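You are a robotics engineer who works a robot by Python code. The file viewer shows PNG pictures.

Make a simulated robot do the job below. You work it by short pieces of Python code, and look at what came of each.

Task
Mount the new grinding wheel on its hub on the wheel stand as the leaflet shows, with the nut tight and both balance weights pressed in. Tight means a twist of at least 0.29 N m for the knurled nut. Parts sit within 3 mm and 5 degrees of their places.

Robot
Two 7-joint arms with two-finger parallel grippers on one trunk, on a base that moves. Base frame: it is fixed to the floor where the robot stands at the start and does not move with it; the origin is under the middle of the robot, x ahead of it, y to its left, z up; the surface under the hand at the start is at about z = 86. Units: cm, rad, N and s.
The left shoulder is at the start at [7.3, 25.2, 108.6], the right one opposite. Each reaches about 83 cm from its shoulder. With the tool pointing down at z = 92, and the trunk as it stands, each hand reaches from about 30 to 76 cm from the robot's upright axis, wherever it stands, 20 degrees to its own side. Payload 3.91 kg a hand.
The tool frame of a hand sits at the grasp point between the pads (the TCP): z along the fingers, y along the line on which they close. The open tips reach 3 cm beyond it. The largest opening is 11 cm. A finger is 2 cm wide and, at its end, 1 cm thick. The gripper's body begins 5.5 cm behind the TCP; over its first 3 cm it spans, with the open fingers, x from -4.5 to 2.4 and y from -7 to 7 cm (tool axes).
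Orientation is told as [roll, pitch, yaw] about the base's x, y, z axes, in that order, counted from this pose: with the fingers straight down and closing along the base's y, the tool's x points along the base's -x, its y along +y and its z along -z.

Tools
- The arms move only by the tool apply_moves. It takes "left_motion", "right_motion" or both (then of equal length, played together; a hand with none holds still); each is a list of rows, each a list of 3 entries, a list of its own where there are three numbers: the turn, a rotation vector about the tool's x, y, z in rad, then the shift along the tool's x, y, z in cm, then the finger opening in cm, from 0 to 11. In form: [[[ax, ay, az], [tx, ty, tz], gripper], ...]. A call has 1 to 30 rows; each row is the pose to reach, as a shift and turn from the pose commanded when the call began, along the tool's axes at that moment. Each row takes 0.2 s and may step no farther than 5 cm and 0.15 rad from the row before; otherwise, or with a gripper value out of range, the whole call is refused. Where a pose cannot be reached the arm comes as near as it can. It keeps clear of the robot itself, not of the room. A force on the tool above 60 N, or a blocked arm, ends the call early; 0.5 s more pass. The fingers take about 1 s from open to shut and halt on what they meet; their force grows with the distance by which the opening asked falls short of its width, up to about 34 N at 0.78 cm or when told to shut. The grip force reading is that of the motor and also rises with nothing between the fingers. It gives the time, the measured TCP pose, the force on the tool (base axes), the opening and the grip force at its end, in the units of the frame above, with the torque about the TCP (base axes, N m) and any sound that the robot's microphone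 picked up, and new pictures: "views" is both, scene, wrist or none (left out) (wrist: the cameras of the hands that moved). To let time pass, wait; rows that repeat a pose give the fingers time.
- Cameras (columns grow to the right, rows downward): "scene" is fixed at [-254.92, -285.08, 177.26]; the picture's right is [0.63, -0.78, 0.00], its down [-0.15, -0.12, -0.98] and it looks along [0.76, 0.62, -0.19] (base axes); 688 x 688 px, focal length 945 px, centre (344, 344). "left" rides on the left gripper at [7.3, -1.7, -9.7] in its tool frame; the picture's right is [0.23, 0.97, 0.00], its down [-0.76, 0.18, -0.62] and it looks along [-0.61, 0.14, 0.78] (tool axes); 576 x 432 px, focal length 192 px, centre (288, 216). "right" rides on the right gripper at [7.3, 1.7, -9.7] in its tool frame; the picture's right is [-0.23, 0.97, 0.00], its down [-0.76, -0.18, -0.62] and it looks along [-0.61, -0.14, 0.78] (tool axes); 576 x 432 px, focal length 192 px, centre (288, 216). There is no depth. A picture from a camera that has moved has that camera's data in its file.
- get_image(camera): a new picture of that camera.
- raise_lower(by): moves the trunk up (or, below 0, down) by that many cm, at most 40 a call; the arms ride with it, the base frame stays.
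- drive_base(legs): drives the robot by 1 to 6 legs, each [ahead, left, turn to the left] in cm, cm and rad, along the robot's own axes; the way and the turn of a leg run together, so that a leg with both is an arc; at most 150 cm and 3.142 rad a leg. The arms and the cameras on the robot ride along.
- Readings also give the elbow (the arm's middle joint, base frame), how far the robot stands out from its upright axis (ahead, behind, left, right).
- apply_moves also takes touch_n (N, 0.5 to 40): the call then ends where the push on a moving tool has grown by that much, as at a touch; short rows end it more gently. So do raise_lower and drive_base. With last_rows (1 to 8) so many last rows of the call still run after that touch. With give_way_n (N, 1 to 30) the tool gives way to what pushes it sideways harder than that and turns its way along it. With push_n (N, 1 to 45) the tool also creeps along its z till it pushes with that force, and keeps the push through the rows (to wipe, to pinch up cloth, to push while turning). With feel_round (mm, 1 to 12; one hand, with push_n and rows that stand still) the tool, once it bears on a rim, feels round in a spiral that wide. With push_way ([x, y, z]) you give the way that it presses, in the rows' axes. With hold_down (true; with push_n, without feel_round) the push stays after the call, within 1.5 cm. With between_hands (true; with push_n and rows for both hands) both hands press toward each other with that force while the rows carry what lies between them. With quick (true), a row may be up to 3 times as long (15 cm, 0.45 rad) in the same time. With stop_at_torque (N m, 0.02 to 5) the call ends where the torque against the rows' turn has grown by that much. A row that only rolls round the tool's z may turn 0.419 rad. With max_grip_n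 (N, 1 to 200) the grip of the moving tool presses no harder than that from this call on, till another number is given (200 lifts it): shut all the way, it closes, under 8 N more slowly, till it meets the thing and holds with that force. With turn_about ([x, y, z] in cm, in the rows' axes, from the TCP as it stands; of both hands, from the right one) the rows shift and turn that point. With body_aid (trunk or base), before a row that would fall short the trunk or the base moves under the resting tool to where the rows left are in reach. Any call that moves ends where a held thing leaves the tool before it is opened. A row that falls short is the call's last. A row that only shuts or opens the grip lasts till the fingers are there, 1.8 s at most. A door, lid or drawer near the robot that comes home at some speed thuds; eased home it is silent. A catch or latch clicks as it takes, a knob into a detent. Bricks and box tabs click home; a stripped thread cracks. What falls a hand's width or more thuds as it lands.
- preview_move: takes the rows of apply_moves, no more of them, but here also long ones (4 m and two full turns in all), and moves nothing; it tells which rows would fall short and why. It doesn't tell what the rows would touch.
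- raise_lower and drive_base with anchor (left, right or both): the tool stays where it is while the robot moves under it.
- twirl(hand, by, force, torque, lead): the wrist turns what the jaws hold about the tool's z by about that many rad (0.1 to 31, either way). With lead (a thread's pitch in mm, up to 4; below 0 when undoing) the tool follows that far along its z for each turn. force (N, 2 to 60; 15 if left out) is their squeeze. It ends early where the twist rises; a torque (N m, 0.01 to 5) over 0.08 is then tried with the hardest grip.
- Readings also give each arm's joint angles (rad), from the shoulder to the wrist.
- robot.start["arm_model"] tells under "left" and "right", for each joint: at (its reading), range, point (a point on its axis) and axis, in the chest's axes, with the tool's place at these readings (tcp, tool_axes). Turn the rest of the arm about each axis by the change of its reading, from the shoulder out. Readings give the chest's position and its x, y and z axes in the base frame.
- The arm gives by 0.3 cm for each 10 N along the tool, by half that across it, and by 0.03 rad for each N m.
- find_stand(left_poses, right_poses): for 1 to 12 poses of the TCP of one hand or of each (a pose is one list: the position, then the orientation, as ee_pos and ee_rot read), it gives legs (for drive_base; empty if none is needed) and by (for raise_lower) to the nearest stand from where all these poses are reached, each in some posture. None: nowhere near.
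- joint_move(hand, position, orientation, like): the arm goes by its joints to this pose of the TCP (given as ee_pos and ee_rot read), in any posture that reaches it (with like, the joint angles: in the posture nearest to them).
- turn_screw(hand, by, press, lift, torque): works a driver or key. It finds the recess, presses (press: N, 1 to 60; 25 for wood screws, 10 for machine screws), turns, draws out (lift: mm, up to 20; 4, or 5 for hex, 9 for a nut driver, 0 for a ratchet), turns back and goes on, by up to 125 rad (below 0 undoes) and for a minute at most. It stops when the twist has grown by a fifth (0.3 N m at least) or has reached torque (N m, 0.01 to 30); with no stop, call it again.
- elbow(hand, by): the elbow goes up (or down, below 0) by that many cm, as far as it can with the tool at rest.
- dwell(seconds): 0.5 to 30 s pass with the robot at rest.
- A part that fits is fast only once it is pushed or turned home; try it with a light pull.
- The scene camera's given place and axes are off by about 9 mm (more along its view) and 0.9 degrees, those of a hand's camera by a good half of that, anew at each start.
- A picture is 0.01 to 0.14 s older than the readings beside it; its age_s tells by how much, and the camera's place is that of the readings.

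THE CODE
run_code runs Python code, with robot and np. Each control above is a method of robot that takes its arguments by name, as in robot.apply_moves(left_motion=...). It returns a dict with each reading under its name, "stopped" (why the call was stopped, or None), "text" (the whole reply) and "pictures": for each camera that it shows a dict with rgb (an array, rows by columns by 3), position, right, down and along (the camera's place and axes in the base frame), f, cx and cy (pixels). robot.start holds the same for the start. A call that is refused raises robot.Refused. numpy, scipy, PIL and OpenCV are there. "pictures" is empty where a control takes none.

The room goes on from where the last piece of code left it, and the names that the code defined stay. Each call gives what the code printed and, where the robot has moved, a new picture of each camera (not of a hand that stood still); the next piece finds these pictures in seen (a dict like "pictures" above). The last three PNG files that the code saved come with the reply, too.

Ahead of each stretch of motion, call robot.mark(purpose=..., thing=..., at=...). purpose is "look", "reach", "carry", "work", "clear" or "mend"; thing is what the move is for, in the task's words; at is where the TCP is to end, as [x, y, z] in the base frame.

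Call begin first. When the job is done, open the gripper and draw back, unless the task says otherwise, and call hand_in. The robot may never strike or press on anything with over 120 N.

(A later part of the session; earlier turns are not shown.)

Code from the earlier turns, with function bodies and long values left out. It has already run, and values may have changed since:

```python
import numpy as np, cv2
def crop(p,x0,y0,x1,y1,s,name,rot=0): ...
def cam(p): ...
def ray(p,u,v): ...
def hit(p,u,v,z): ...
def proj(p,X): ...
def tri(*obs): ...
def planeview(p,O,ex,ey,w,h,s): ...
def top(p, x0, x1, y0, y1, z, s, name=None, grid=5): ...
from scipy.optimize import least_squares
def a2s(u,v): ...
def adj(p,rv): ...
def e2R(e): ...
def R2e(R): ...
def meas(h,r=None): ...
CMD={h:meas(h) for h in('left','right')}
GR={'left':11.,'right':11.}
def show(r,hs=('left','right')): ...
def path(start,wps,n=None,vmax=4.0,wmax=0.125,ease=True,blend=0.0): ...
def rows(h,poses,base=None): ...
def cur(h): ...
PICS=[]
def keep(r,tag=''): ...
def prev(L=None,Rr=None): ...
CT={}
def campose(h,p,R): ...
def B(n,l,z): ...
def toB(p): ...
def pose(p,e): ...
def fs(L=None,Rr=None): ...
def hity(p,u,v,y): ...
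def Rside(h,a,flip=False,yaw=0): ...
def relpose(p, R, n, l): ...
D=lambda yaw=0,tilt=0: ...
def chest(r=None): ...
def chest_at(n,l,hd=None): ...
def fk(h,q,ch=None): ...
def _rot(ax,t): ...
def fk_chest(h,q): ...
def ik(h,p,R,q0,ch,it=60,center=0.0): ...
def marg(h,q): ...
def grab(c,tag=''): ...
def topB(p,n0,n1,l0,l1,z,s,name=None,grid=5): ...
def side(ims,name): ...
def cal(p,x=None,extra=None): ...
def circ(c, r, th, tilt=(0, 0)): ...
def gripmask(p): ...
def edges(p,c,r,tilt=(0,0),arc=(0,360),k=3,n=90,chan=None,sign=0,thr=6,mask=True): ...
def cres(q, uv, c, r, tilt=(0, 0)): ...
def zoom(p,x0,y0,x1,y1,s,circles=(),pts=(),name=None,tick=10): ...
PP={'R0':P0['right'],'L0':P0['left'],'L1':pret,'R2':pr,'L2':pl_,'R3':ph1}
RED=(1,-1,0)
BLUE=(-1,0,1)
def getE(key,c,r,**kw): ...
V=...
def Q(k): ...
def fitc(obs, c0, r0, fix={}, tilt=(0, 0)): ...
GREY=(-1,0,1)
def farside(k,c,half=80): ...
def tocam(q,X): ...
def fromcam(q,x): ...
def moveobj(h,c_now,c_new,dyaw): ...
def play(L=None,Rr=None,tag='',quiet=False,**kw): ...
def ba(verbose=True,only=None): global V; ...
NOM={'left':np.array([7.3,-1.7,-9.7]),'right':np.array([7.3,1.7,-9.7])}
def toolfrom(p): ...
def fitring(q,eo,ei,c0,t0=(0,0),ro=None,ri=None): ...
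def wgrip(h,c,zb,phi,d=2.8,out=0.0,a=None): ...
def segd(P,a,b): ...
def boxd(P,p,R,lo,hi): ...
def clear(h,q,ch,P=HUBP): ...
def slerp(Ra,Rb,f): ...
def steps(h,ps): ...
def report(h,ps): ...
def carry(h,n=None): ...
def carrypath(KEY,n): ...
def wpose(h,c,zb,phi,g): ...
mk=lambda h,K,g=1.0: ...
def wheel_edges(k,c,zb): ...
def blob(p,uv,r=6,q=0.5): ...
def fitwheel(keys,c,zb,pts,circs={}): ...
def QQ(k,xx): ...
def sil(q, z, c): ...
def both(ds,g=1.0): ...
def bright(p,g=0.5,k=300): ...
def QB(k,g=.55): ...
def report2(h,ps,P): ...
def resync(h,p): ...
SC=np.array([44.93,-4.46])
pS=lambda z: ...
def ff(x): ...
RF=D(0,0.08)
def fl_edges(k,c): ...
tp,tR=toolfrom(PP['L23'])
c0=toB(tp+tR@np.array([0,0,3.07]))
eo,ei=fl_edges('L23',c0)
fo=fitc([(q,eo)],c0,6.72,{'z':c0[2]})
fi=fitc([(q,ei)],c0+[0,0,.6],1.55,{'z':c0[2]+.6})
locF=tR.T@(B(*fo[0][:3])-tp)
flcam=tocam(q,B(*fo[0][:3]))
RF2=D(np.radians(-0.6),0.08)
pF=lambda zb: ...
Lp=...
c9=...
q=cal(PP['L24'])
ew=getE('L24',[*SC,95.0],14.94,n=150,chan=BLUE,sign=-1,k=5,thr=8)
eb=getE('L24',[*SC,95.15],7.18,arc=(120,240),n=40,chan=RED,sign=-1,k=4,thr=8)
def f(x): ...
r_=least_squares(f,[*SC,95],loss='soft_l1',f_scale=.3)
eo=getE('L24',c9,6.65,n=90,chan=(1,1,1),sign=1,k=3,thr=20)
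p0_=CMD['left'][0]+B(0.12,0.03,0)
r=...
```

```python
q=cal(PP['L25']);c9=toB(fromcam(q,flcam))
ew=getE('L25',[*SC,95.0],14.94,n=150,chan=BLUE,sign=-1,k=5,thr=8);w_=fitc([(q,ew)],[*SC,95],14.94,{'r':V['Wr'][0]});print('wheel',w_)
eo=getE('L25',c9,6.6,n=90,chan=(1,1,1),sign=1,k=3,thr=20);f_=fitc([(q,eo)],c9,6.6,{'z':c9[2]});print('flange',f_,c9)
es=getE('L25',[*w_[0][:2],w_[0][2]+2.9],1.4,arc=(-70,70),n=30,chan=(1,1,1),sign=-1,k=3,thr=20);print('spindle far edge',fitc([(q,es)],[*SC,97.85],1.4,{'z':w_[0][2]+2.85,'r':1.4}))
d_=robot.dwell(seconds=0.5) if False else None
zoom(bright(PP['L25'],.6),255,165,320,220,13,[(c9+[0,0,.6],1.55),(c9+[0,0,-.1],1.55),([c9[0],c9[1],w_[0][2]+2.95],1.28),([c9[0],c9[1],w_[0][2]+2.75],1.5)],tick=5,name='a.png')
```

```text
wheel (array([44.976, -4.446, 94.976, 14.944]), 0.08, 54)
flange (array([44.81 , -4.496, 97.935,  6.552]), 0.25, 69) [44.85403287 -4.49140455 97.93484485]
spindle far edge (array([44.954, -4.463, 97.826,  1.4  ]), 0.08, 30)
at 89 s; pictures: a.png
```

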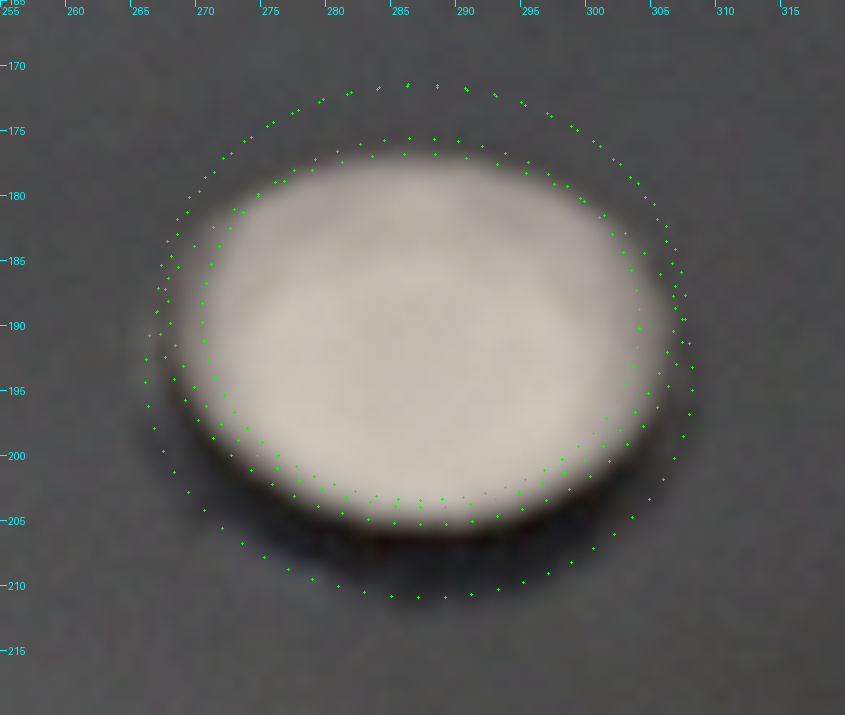

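```python
r=robot.dwell(seconds=0.6);keep(r);show(r,['left']);print(r['text'][-700:])
print(toB(np.array(r['left_wrist_force'])),toB(np.array(r['left_wrist_torque'])))
```

```text
t 89.9 stopped None
left [39.66, -20.91, 101.0] [0.003, -0.08, -0.393] F [-1.1, -0.4, -10.6] T [0.05, 0.08, -0.02] w 8.75 gf 33.7 q [2.428, 0.656, -1.515, 2.323, 1.859, -1.588, 1.667] elbow [50.28, 8.01, 118.69]
trunk travel left (down, up): [-35.8, 15.7] | robot x, y, heading: [2.89, -19.46, -0.382]

left_joint angles: [2.428, 0.656, -1.515, 2.323, 1.859, -1.588, 1.667]
left_elbow: [50.28, 8.01, 118.69]
right_ee_pos: [35.86, -42.07, 102.82]
right_ee_rot: [0.007, -0.001, 0.228]
right_wrist_force: [-1.0, -0.5, 1.1]
right_mean force: [0.02, 0.21, 0.15]
right_wrist_torque: [0.02, -0.02, 0.02]
right_grip_width: 3.22
right_grip_force: 0.1
right_joint angles: [2.33, 0.52, -1.421, 2.058, 1.88, -1.7, 0.962]
right_elbow: [22.02, -69.2, 117.01]
trunk travel left (down, up): [-35.8, 15.7]
robot x, y, heading: [2.89, -19.46, -0.382]
stands out: [45.5, 30.4, 49.5, 45.6]
chest position: [7.75, -21.32, 110.36]
chest axes: [[0.8009, -0.3237, -0.5037], [0.3747, 0.9272, -0.0001], [0.467, -0.1886, 0.8639]]
[ -0.8700596   -0.78294079 -10.6       ] [ 0.01639067  0.09290504 -0.02      ]
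at 90 s; pictures: scene
```

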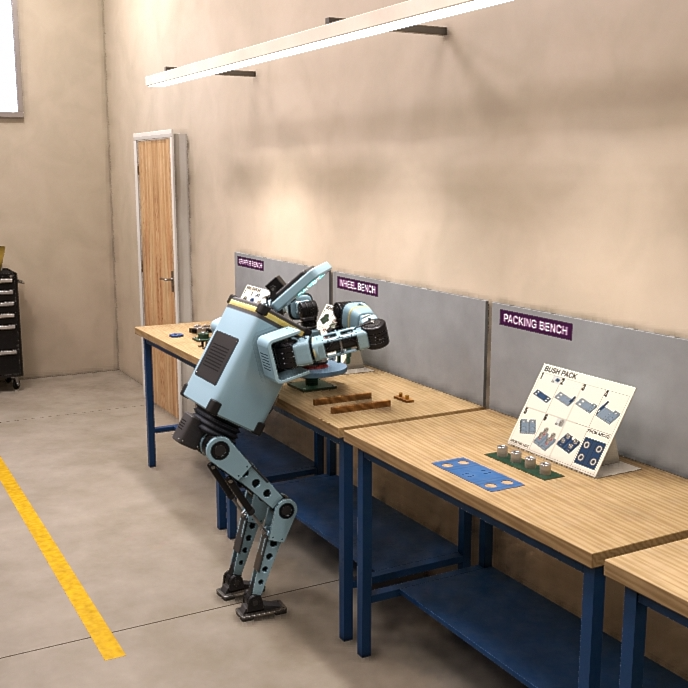

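```python
mf=toB(np.array(r['left_mean force']));print(mf)
p0_=CMD['left'][0]+B(-0.09,float(np.clip(mf[1]*0.05,-.05,.05)),0)
if mf[0]<-0.6:
    r=play(L=[(np.r_[p0_[:2],z],RF2,7.0) for z in(101.03,100.85,100.6,100.3,100.0,99.7,99.45,99.25,99.05,98.85,98.7)],touch_n=9,views='wrist',tag='downF2');PP['L26']=PICS[-1];PP['R28']=grab('right','downF2');PP['R28']['w']=3.3
    side([zoom(bright(PP['L26'],.7),180,70,390,250,3.3),zoom(bright(PP['R28'],.7),400,110,576,260,4,[([*SC,96.15],6.72),([*SC,95.15],7.18)])],'a.png')
```

```text
[-0.94469444 -0.14440368 -9.66      ]
t 92.6 stopped stopped in row 11 (left hand): the force on the tool changed by as much as was asked; the commanded pose now lies on the row's line, as far along as the tool got
left [39.63, -20.95, 99.39] [0.001, -0.08, -0.393] F [-0.3, 1.1, -9.7] T [-0.04, 0.03, 0.01] w 8.75 gf 33.8 q [2.395, 0.658, -1.536, 2.342, 1.812, -1.569, 1.679] elbow [50.56, 7.91, 117.9]
left joints allow a turn about the tool's z of: [4.712, -1.396] | trunk travel left (down, up): [-35.8, 15.6] | robot x, y, heading: [2.9, -19.46, -0.382] | stopped in row 11 (left hand): the force on the tool changed by as much as was asked; the commanded pose now lies on the row's line, as far along as the tool got
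   left bench meas [44.59 -4.58 99.39] cmd [44.62 -4.4  99.39]
at 93 s; pictures: scene, left, a.png
```

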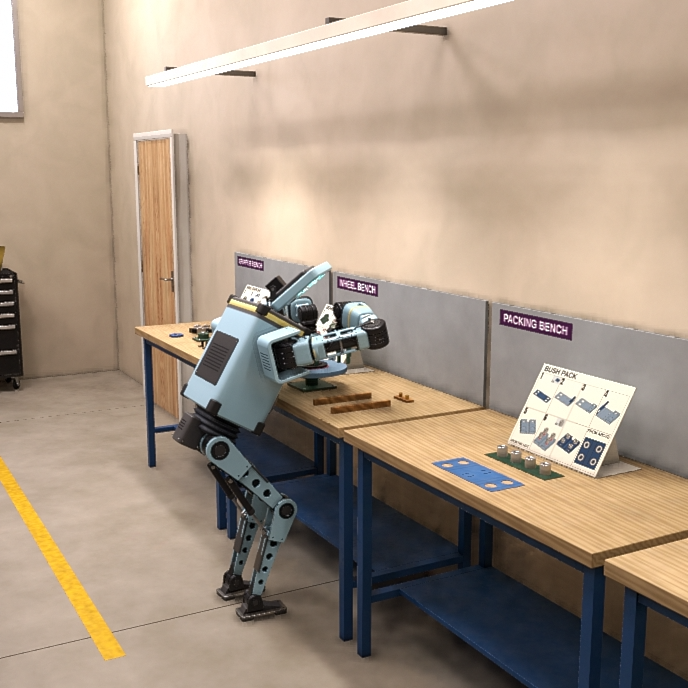

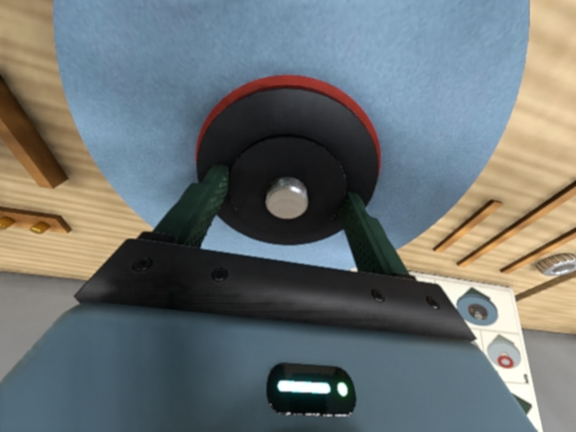

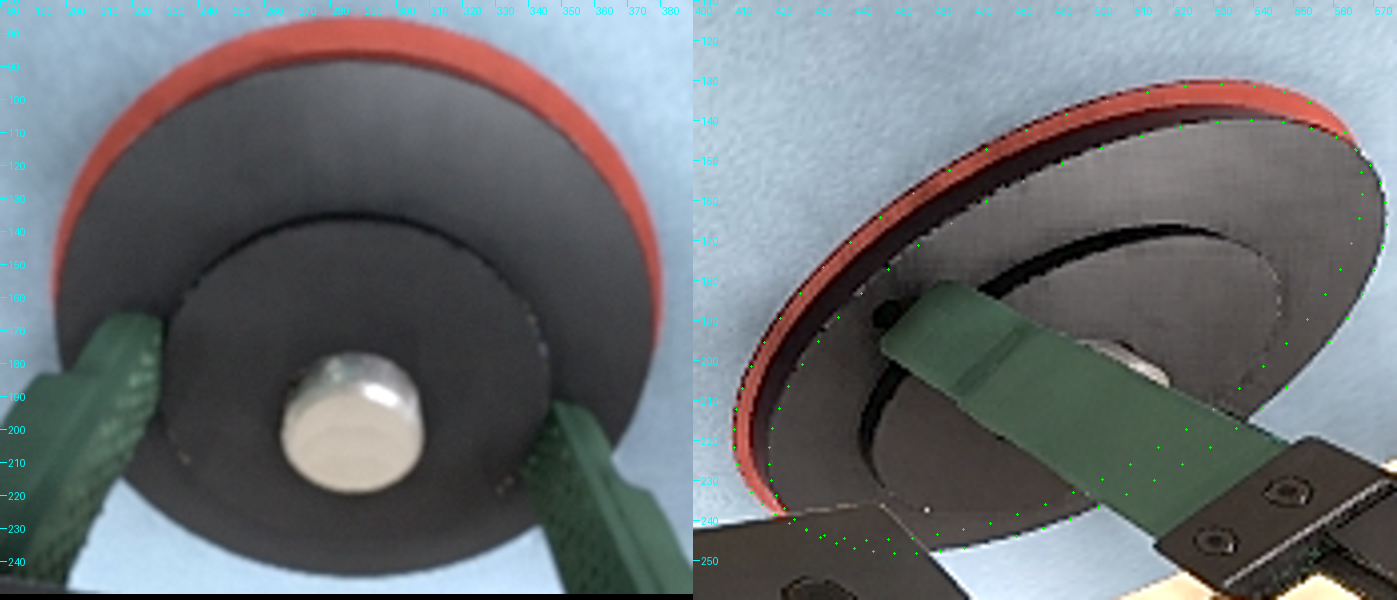

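```python
ks=['L2','L8','L9','L24','R0']
ims=[topB(dict(PP[k],**{a_:b_ for a_,b_ in (Q(k) if 'x'+k in V else cal(PP[k])).items() if a_!='rgb'}),50,61,44,56,88.0,23,grid=1) for k in ks]
side(ims,'a.png')
side([zoom(PP['L2'],420,178,472,222,10,tick=5),zoom(PP['L8'],475,238,530,275,9,tick=5),zoom(PP['R0'],540,208,576,242,10,tick=5)],'b.png')
```

```text
at 93 s; pictures: a.png, b.png
```

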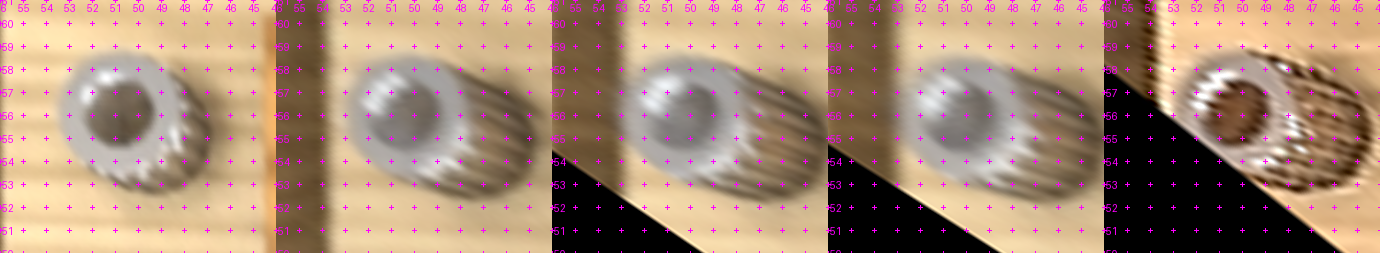

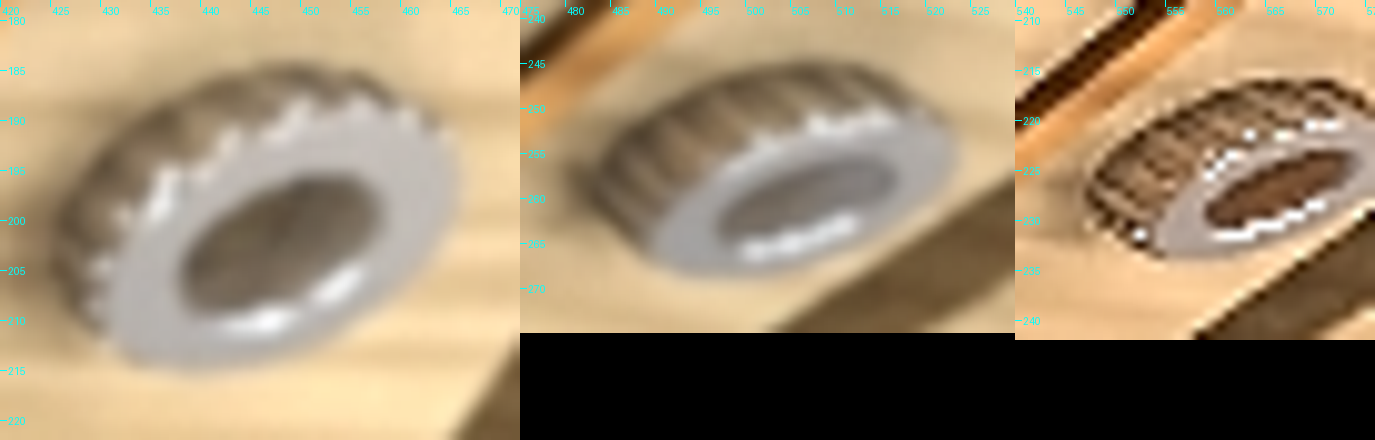

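```python
NC=np.array([56.25,51.05]);RN=D(0,0)
opL=(CMD['left'][0]-[0,0,0.02],RF2,9.7)
pw=B(54,-29,102);RW=D(np.radians(58),0)
print(proj(campose('right',pw,RW),[B(*SC,97),B(SC[0]-5.5,SC[1],96),B(SC[0],SC[1]+5.5,96),B(SC[0],SC[1]-5.5,96),B(*SC,100)]).round())
Lp=path(opL,[(opL[0]+[0,0,3.6],RF2,9.7),(B(49,18,102.5),RN,8.5),(B(NC[0]-.3,NC[1]-3,96),RN,7.4),(B(*NC,91.8),RN,7.4)],vmax=4.3,blend=.55)
Rp=path(cur('right'),[(pw,RW,3.2)],n=7)
r=prev(L=[opL]+Lp,Rr=[cur('right')]+Rp+[Rp[-1]]*(len(Lp)-len(Rp)));print(len(Lp),steps('left',Lp))
if 'every row' in r['text']:
    robot.mark(purpose='clear',thing='flange',at=(opL[0]+[0,0,3.6]).round(1).tolist())
    r=play(L=[opL],views='wrist',tag='relF',quiet=True);PP['L27']=PICS[-1];print(r['left_wrist_force'],r['left_grip_width'])
    robot.mark(purpose='reach',thing='knurled nut',at=B(*NC,89.3).round(1).tolist())
    r=play(L=Lp,Rr=Rp,views='wrist',tag='preN');PP['L28'],PP['R29']=[[p for p in PICS[-2:] if p['cam']==h][0] for h in('left','right')]
    side([zoom(PP['L28'],235,115,340,215,6,[([*NC,87.7],2.7),([*NC,87.7],1.5),([*NC,86],2.7)]),zoom(bright(PP['R29'],.7),380,140,540,260,4.5,[([SC[0],SC[1]+s*5.52,96.25],.35) for s in(-1,1)])],'a.png')
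```

```text
[[485. 259.]
 [535. 229.]
 [489. 271.]
 [465. 229.]
 [507. 281.]]
every row is in reach
17 (4.1, 0.014)
[0.5, -0.1, 2.3] 9.66
t 97.6 stopped None
left [71.16, 26.35, 91.51] [-0.001, 0.003, -0.384] F [-0.5, 0.7, 0.4] T [0.03, 0.0, 0.01] w 7.39 gf 0.1 q [2.103, 1.339, -1.541, 1.072, 1.555, -1.606, -0.267] elbow [40.35, 27.0, 109.48]
right [39.13, -47.19, 101.82] [0.007, -0.003, 0.629] F [0.1, -0.6, -0.1] T [-0.03, 0.02, -0.01] w 3.22 gf 0.0 q [2.255, 0.593, -1.408, 1.946, 1.794, -1.749, 0.37] elbow [20.4, -71.44, 114.55]
left joints allow a turn about the tool's z of: [2.618, -3.142] | right joints allow a turn about the tool's z of: [2.618, -3.316] | trunk travel left (down, up): [-35.8, 15.6] | robot x, y, heading: [2.89, -19.46, -0.382]
   left bench meas [56.11 51.09 91.51] cmd [56.25 51.05 91.8 ]
   right bench meas [ 53.96 -29.1  101.82] cmd [ 54. -29. 102.]
at 98 s; pictures: scene, right, left, a.png
```

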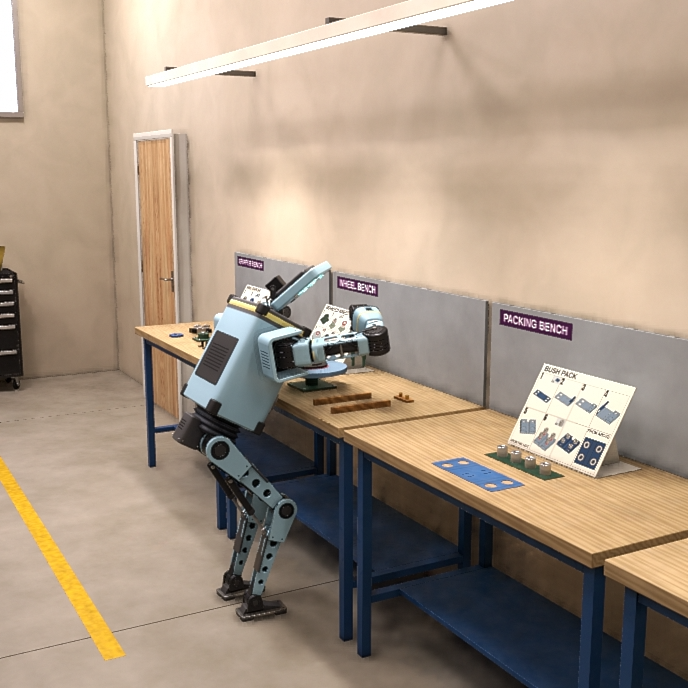

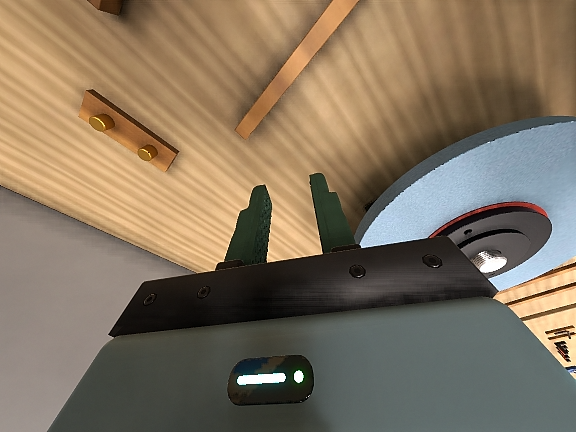

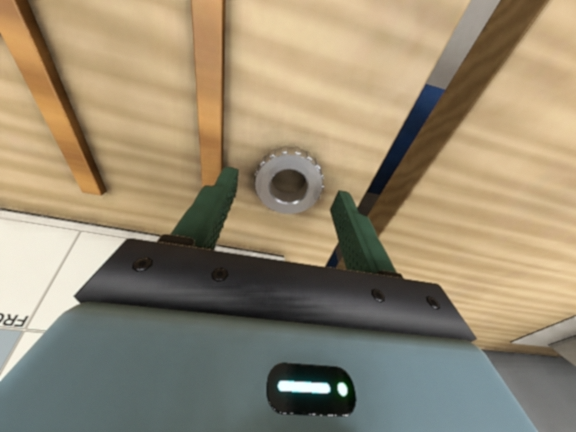

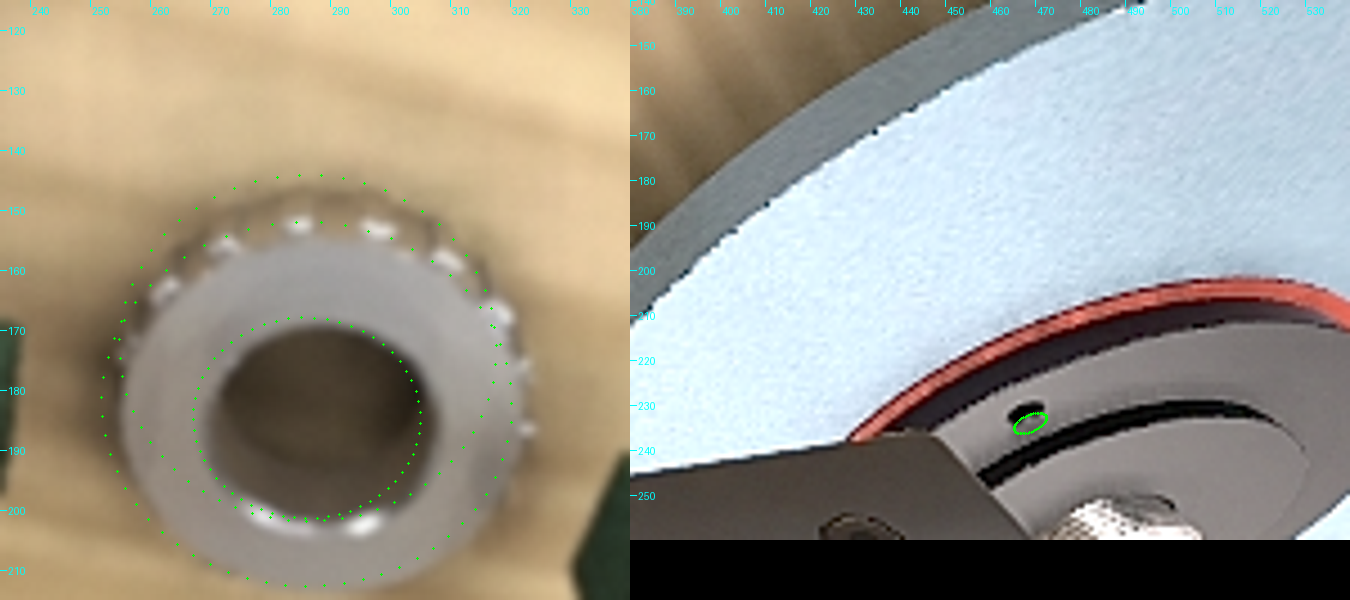

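```python
q=cal(PP['L28']);eo=getE('L28',[NC[0],NC[1]+.2,87.7],2.7,arc=(-75,75),n=40,chan=GREY,sign=-1,k=4,thr=3);ei=getE('L28',[NC[0],NC[1]+.2,87.7],1.45,arc=(100,260),n=40,chan=(1,1,1),sign=1,k=4,thr=8)
def f(x): return np.r_[cres(q,eo,[x[0],x[1],87.7],x[2]),cres(q,ei,[x[0],x[1],87.7],x[3])]
r_=least_squares(f,[*NC,2.7,1.45],loss='soft_l1',f_scale=.3);print(r_.x.round(3),np.median(abs(r_.fun)),len(eo),len(ei))
print(toB(hit(q,288.7,185.7,87.7)),fitc([(q,ei)],[*NC,87.7],1.45,{'z':87.7}))
tp,tR=toolfrom(PP['L28']);nc=hit(q,288.7,185.7,87.7);loc=tR.T@(nc-tp);print(loc,toB(tp))
gN=CMD['left'][0]+RN@np.array([loc[0],loc[1],0]);gN[2]=89.55
r=play(L=path(cur('left'),[(gN+[0,0,1],RN,7.0),(gN,RN,6.8)],n=4),tag='atN',quiet=True);print(r['left_wrist_force'],r['left_ee_pos'])
r=play(L=[(gN,RN,3.5)],max_grip_n=20,views='wrist',tag='gripN');PP['L29']=PICS[-1]
zoom(PP['L29'],230,130,345,235,8,name='a.png')
```

```text
[56.273 51.292  2.745  1.479] 0.11335789393587817 40 40
[56.20210474 51.24627954 87.7       ] (array([56.289, 51.296, 87.7  ,  1.491]), 0.11, 40)
[-0.09840774  0.07791825  3.86537411] [56.10927754 51.17719779 91.56568017]
[-0.6, 0.1, 0.2] [71.4, 26.13, 89.32]
t 99.7 stopped None
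left [71.4, 26.14, 89.32] [0.0, 0.002, -0.383] F [0.4, 0.6, -0.5] T [-0.01, 0.04, -0.04] w 5.29 gf 20.5 q [2.087, 1.333, -1.604, 1.063, 1.588, -1.538, -0.269] elbow [40.53, 26.99, 109.14]
left joints allow a turn about the tool's z of: [2.618, -3.142] | trunk travel left (down, up): [-35.8, 15.6] | robot x, y, heading: [2.89, -19.46, -0.382]
   left bench meas [56.41 50.98 89.32] cmd [56.35 51.13 89.55]
at 100 s; pictures: scene, left, a.png
```

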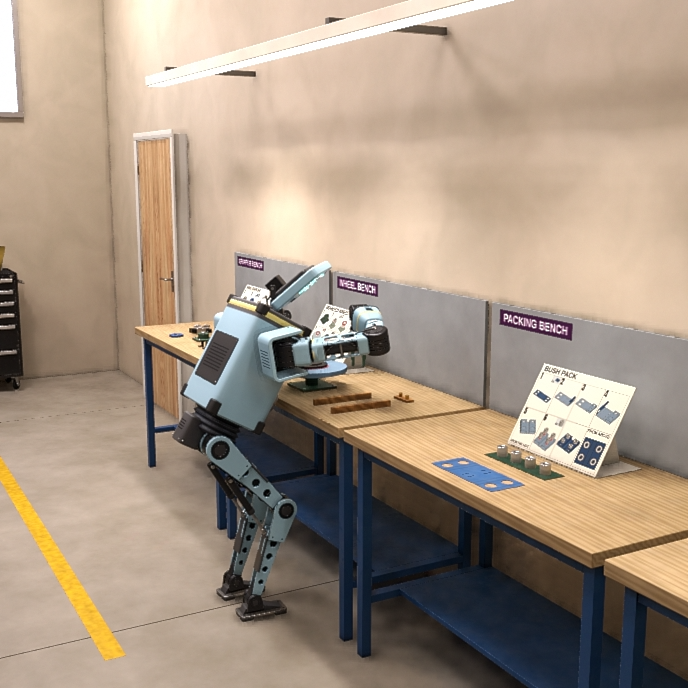

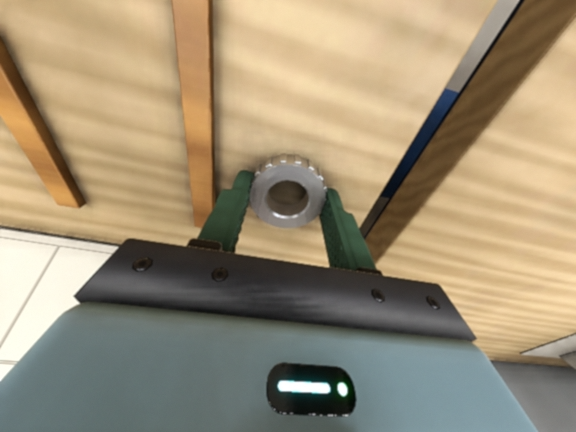

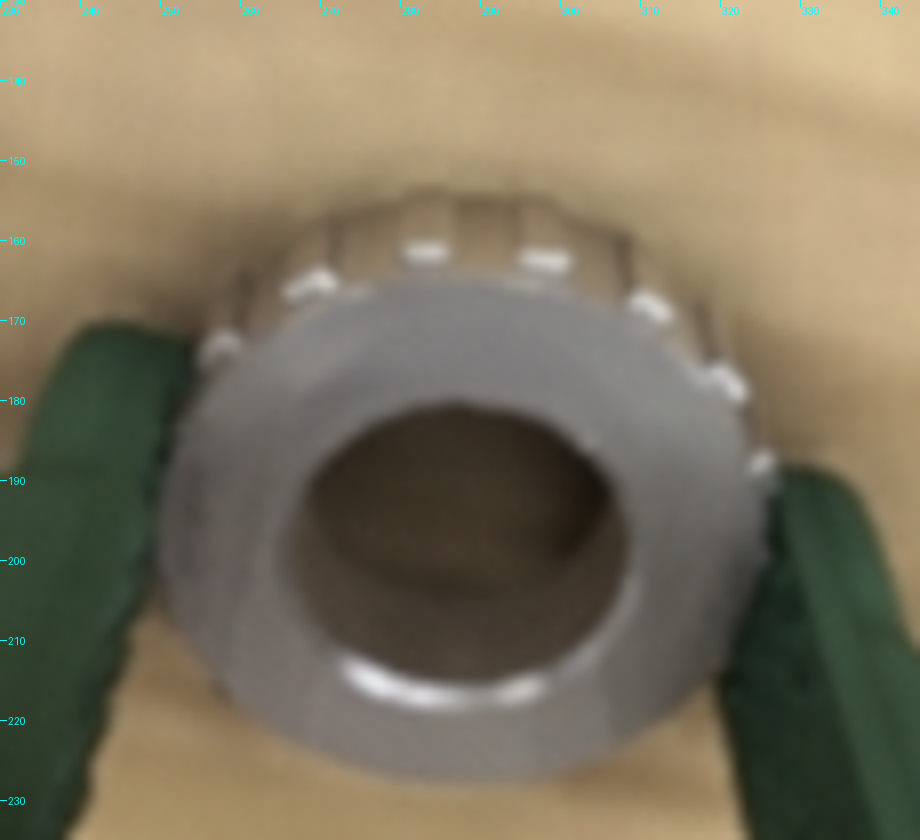

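```python
q=cal(dict(campose('left',np.zeros(3),np.eye(3)),cam='left'))   # camera in the tool frame
q['position']=q['position']+NOM['left']-CT['left'][0]
def tool_circ(c,r,th): return np.c_[c[0]+r*np.cos(th),c[1]+r*np.sin(th),c[2]+0*th]
def rad_tool(uv,z,c,q=q): 
    P=np.array([hit(q,u,v,z) for u,v in uv]);return np.linalg.norm(P[:,:2]-c,axis=1)
ei=getE('L29',[56.3,51.15,87.7],1.48,arc=(70,290),n=40,chan=(1,1,1),sign=1,k=4,thr=6)
eo=getE('L29',[56.3,51.15,87.7],2.6,arc=(-60,60),n=40,chan=GREY,sign=-1,k=4,thr=3)
bot=[(287,204.2),(278,202.6),(296,202.6)]
def f(x):
    c=x[:2];return np.r_[rad_tool(ei,x[2],c)-x[3],rad_tool(eo,x[2],c)-x[4],(rad_tool(bot,3.32,c)-x[3])*2,(x[4]-2.62)*3]
r_=least_squares(f,[0,0,1.6,1.48,2.6],loss='soft_l1',f_scale=.03);print('x,y,ztop,ri,ro',r_.x.round(3),np.median(abs(r_.fun)))
locN=np.array([r_.x[0],r_.x[1],3.32]);NT=r_.x.copy()
SC=np.array([44.94,-4.5])
pN=lambda zb:B(*SC,zb)-RN@locN
Lp=path(cur('left'),[(gN+B(-.5,-1.5,6),RN,3.5),(B(49,20,102.5),RN,3.5),(pN(99.9)+B(0,2,0),RN,3.5),(pN(98.7),RN,3.5)],vmax=4.2,blend=.6)
r=prev(L=Lp+[(pN(96.5),RN,3.5)]);print(steps('left',Lp))
if 'every row' in r['text'] and abs(locN[0])<.4:
    robot.mark(purpose='carry',thing='knurled nut',at=pN(97.7).round(1).tolist())
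    r=play(L=Lp,views='wrist',tag='hoverN');PP['L30']=PICS[-1]
    zoom(bright(PP['L30'],.7),190,70,390,250,5,name='a.png')
```

```text
x,y,ztop,ri,ro [-0.038 -0.042  1.698  1.504  2.675] 0.01604711981857898
every row is in reach
(4.06, 0.0)
t 103.6 stopped None
left [39.79, -21.02, 101.96] [0.0, 0.002, -0.383] F [0.4, 0.2, -2.5] T [0.0, 0.01, 0.03] w 5.29 gf 20.0 q [2.431, 0.653, -1.497, 2.258, 1.95, -1.613, 1.625] elbow [49.94, 7.64, 118.7]
left joints allow a turn about the tool's z of: [4.712, -1.571] | trunk travel left (down, up): [-35.8, 15.6] | robot x, y, heading: [2.89, -19.46, -0.382]
   left bench meas [ 44.77  -4.58 101.96] cmd [ 44.9   -4.46 102.02]
at 104 s; pictures: scene, left, a.png
```

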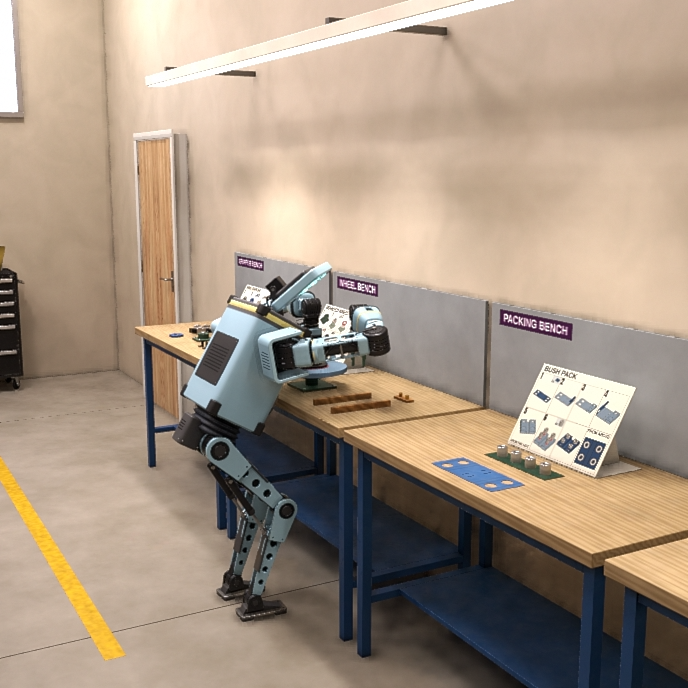

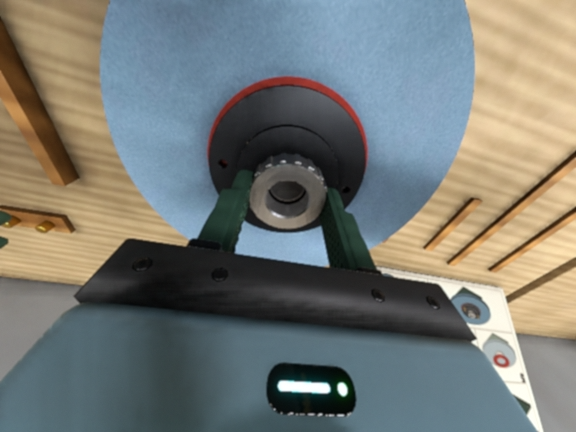

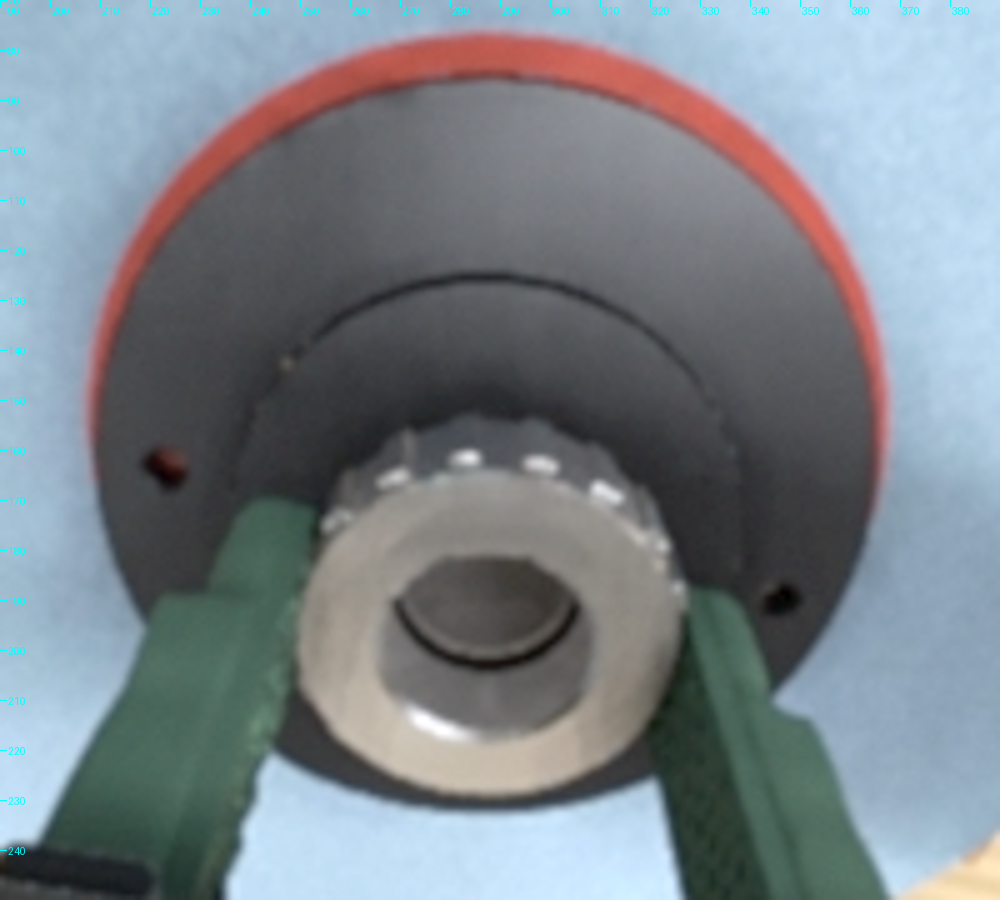

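```python
def hubfit(k):
    q=cal(PP[k])
    ew=getE(k,[*SC,95.0],14.94,n=150,chan=BLUE,sign=-1,k=6,thr=8);eb=getE(k,[*SC,95.15],7.18,n=90,chan=RED,sign=-1,k=4,thr=10)
    def f(x): return np.r_[cres(q,ew,[x[0],x[1],x[2]],V['Wr'][0]),cres(q,eb,[x[0],x[1],x[2]+.12],7.18)]
    r_=least_squares(f,[*SC,95],loss='soft_l1',f_scale=.3);print(k,'hub axis / wheel top',r_.x.round(3),np.median(abs(r_.fun)).round(2),len(ew),len(eb));return r_.x
hx=hubfit('L30');tp,tR=toolfrom(PP['L30']);nb=toB(tp+tR@locN);print('nut bottom',nb.round(3),'diff',(hx-nb).round(3))
q=cal(PP['L30'])
hl=[toB(hit(q,u,v,hx[2]+1.15)) for u,v in((223,163.3),(346.2,189.6))];print(np.round(hl,2),np.degrees(np.arctan2(*(hl[1]-hl[0])[[1,0]])))
zoom(bright(PP['L30'],.7),255,165,320,230,12,[(nb,1.5),([nb[0],nb[1],hx[2]+2.95],1.3),([nb[0],nb[1],hx[2]+2.75],1.5)],tick=5,name='a.png')
```

```text
L30 hub axis / wheel top [45.032 -4.361 94.953] 0.13 65 43
nut bottom [44.681 -4.453 98.628] diff [ 0.35   0.092 -3.675]
[[45.   -9.95 96.1 ]
 [45.01  1.21 96.1 ]] 89.9353407301027
at 104 s; pictures: a.png
```

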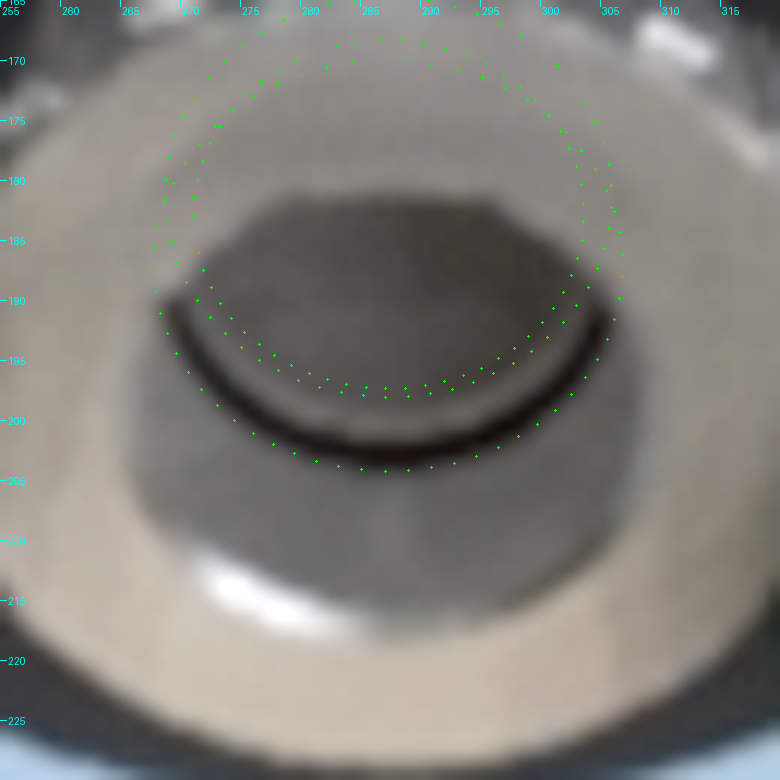

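```python
h26=hubfit('L26');q=cal(PP['L26']);tp,tR=toolfrom(PP['L26']);print('tcp',toB(tp).round(2),'flange by in-hand estimate',toB(fromcam(q,flcam)).round(2))
eo=getE('L26',[h26[0],h26[1],96.2],6.65,arc=(-70,70),n=60,chan=(1,1,1),sign=1,k=3,thr=20);eo2=getE('L26',[h26[0],h26[1],96.2],6.65,arc=(100,260),n=60,chan=RED,sign=1,k=3,thr=8)
print('flange rim far',fitc([(q,np.vstack([eo,eo2]))],[h26[0],h26[1],96.2],6.65,{'z':h26[2]+1.15}))
es=getE('L26',[h26[0],h26[1],h26[2]+2.9],1.4,arc=(-80,80),n=30,chan=(1,1,1),sign=-1,k=3,thr=20);s26=fitc([(q,es)],[h26[0],h26[1],97.85],1.4,{'n':h26[0],'l':h26[1]});print('spindle far edge',s26,s26[0][2]-h26[2])
q=cal(PP['L30']);es=getE('L30',[hx[0],hx[1],hx[2]+2.9],1.4,arc=(-60,60),n=30,chan=(1,1,1),sign=-1,k=2,thr=8);print('now',fitc([(q,es)],[hx[0],hx[1],97.85],1.4,{'z':hx[2]+s26[0][2]-h26[2],'r':s26[0][3]}))
```

```text
L26 hub axis / wheel top [45.038 -4.52  94.966] 0.13 52 40
tcp [44.5  -4.52 99.4 ] flange by in-hand estimate [44.84 -4.55 96.34]
flange rim far (array([45.009, -4.539, 96.116,  6.718]), 0.15, 98)
spindle far edge (array([45.038, -4.52 , 97.679,  1.502]), 0.05, 30) 2.713424765325513
now (array([45.049, -4.337, 97.666,  1.502]), 0.11, 30)
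at 104 s; pictures: none, as the robot has not moved
```

```python
p0_=CMD['left'][0]+B(0.24,0.08,0)
r=play(L=[(np.r_[p0_[:2],z],RN,3.5) for z in(101.85,101.55,101.3,101.1,100.9,100.7,100.5,100.3)],touch_n=5,views='wrist',tag='downN');PP['L31']=PICS[-1];PP['R30']=grab('right','downN');PP['R30']['w']=3.2
hx=hubfit('L31');tp,tR=toolfrom(PP['L31']);nb=toB(tp+tR@locN);print('nut bottom',nb.round(3),'diff',(hx-nb).round(3))
side([zoom(bright(PP['L31'],.7),255,165,320,230,10,[(nb,1.5),([nb[0],nb[1],hx[2]+2.71],1.5)],tick=5),zoom(bright(PP['R30'],.7),440,200,560,290,6)],'a.png')
```

```text
t 105.2 stopped stopped in row 6 (left hand): the force on the tool changed by as much as was asked; the commanded pose now lies on the row's line, as far along as the tool got
left [40.13, -21.07, 101.0] [0.0, 0.002, -0.383] F [-0.4, -1.0, -2.8] T [-0.03, -0.02, -0.04] w 5.17 gf 17.7 q [2.412, 0.654, -1.508, 2.258, 1.923, -1.607, 1.618] elbow [50.32, 7.9, 118.0]
left joints allow a turn about the tool's z of: [4.712, -1.571] | trunk travel left (down, up): [-35.6, 15.8] | robot x, y, heading: [2.9, -19.45, -0.382] | stopped in row 6 (left hand): the force on the tool changed by as much as was asked; the commanded pose now lies on the row's line, as far along as the tool got
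   left bench meas [ 45.1  -4.5 101. ] cmd [ 45.14  -4.38 101.  ]
L31 hub axis / wheel top [45.073 -4.518 94.905] 0.12 64 42
nut bottom [45.11  -4.563 97.762] diff [-0.036  0.045 -2.857]
at 105 s; pictures: scene, left, a.png
```

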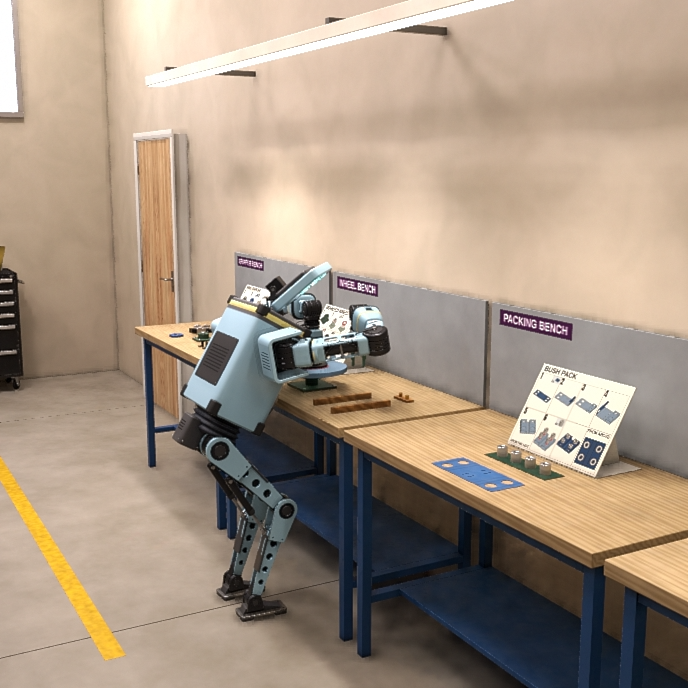

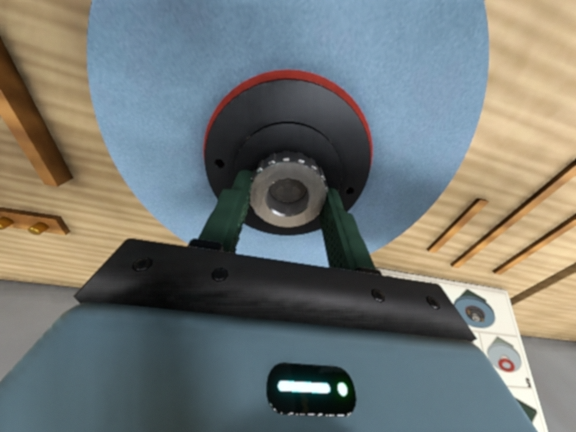

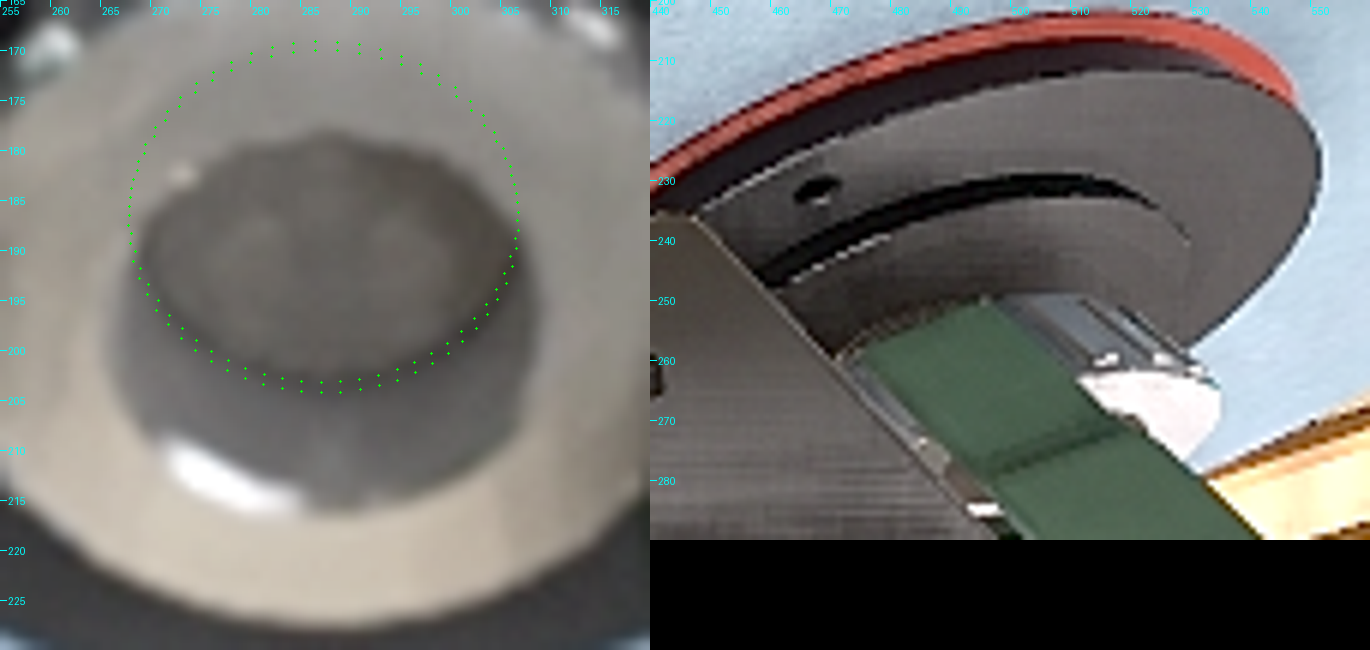

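```python
robot.mark(purpose='work',thing='knurled nut',at=(CMD['left'][0]-[0,0,.9]).round(1).tolist())
r=robot.twirl(hand='left',by=12.5,force=15,torque=0.45,lead=2.0);keep(r,'twirl1');show(r,['left'])
PP['L32']=grab('left','twirl1');PP['L32']['w']=r['left_grip_width'];PP['R31']=grab('right','twirl1');PP['R31']['w']=3.2
resync('left',PP['L32']);GR['left']=r['left_grip_width']
side([zoom(bright(PP['L32'],.7),190,70,390,250,3.4),zoom(bright(PP['R31'],.7),440,200,560,290,6)],'a.png')
```

```text
t 143.2 stopped None
left [39.93, -20.97, 100.58] [-0.001, -0.003, 2.819] F [-1.4, -0.6, 0.2] T [-0.02, -0.01, -0.01] w 6.63 gf 0.1 q [1.958, 0.536, -1.03, 2.265, 1.787, -2.009, -1.337] elbow [52.08, 4.16, 105.95]
trunk travel left (down, up): [-35.6, 15.8] | robot x, y, heading: [2.89, -19.46, -0.382] | fingers rolled: 12.497 | strokes: 5
at 143 s; pictures: scene, left, a.png
```

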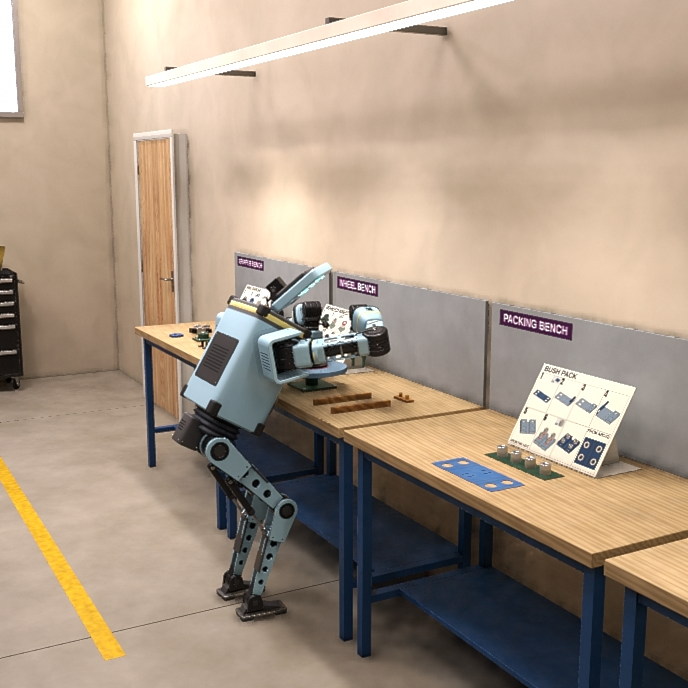

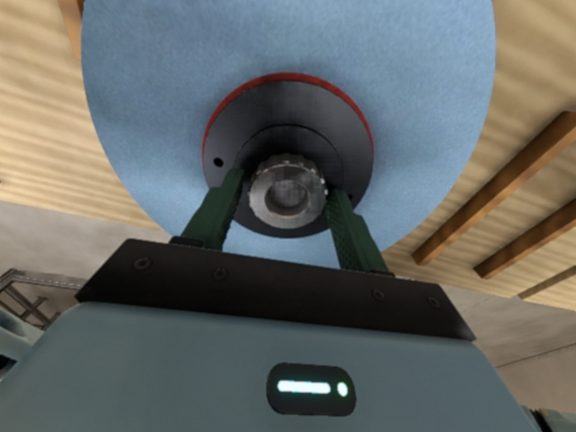

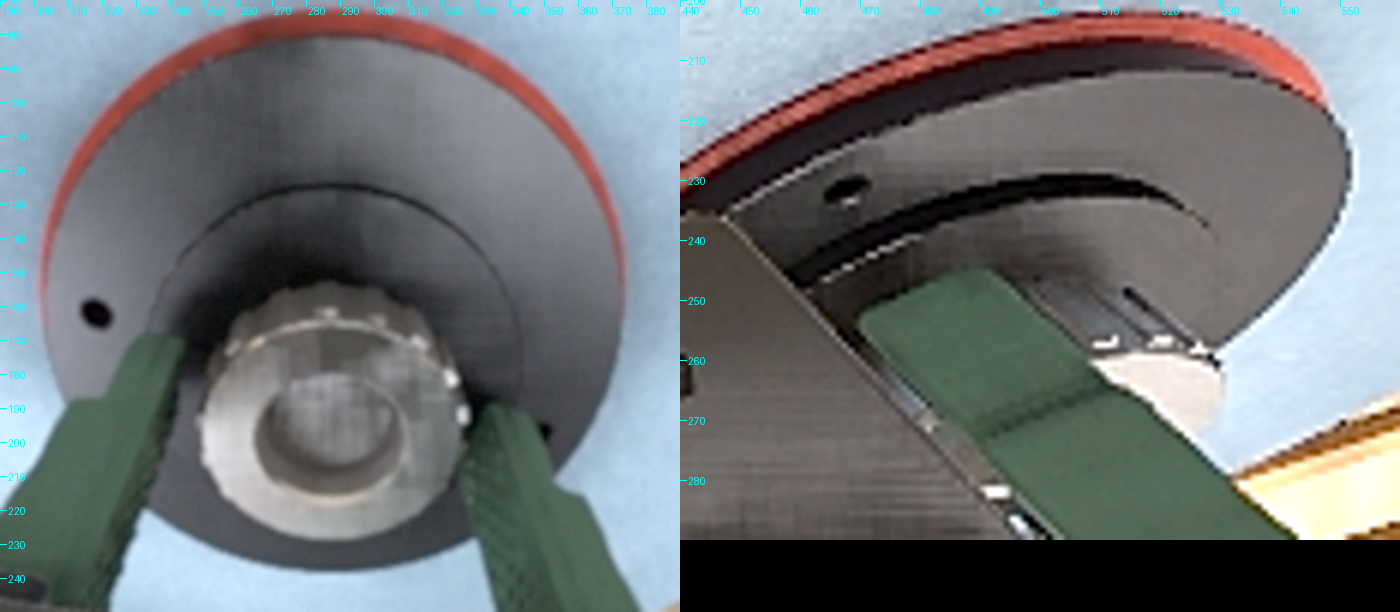

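```python
r=robot.twirl(hand='left',by=24,force=15,torque=0.45,lead=2.0);keep(r,'twirl2');show(r,['left'])
PP['L33']=grab('left','twirl2');PP['L33']['w']=r['left_grip_width'];PP['R32']=grab('right','twirl2');PP['R32']['w']=3.2
resync('left',PP['L33']);GR['left']=r['left_grip_width']
side([zoom(bright(PP['L33'],.7),190,60,390,250,3.4),zoom(bright(PP['R32'],.7),440,200,560,290,6)],'a.png')
```

```text
t 206.1 stopped the twist at the wrist rose to the torque asked for
left [40.04, -21.03, 100.12] [0.0, 0.005, -1.603] F [0.4, -0.5, 0.0] T [-0.03, 0.02, 0.02] w 6.63 gf 0.0 q [2.08, 0.593, -1.176, 2.271, 1.812, -1.88, 0.492] elbow [51.94, 5.85, 109.68]
trunk travel left (down, up): [-35.3, 16.1] | robot x, y, heading: [2.89, -19.46, -0.382] | fingers rolled: 13.84 | strokes: 7 | stopped: the twist at the wrist rose to the torque asked for
at 206 s; pictures: scene, left, a.png
```

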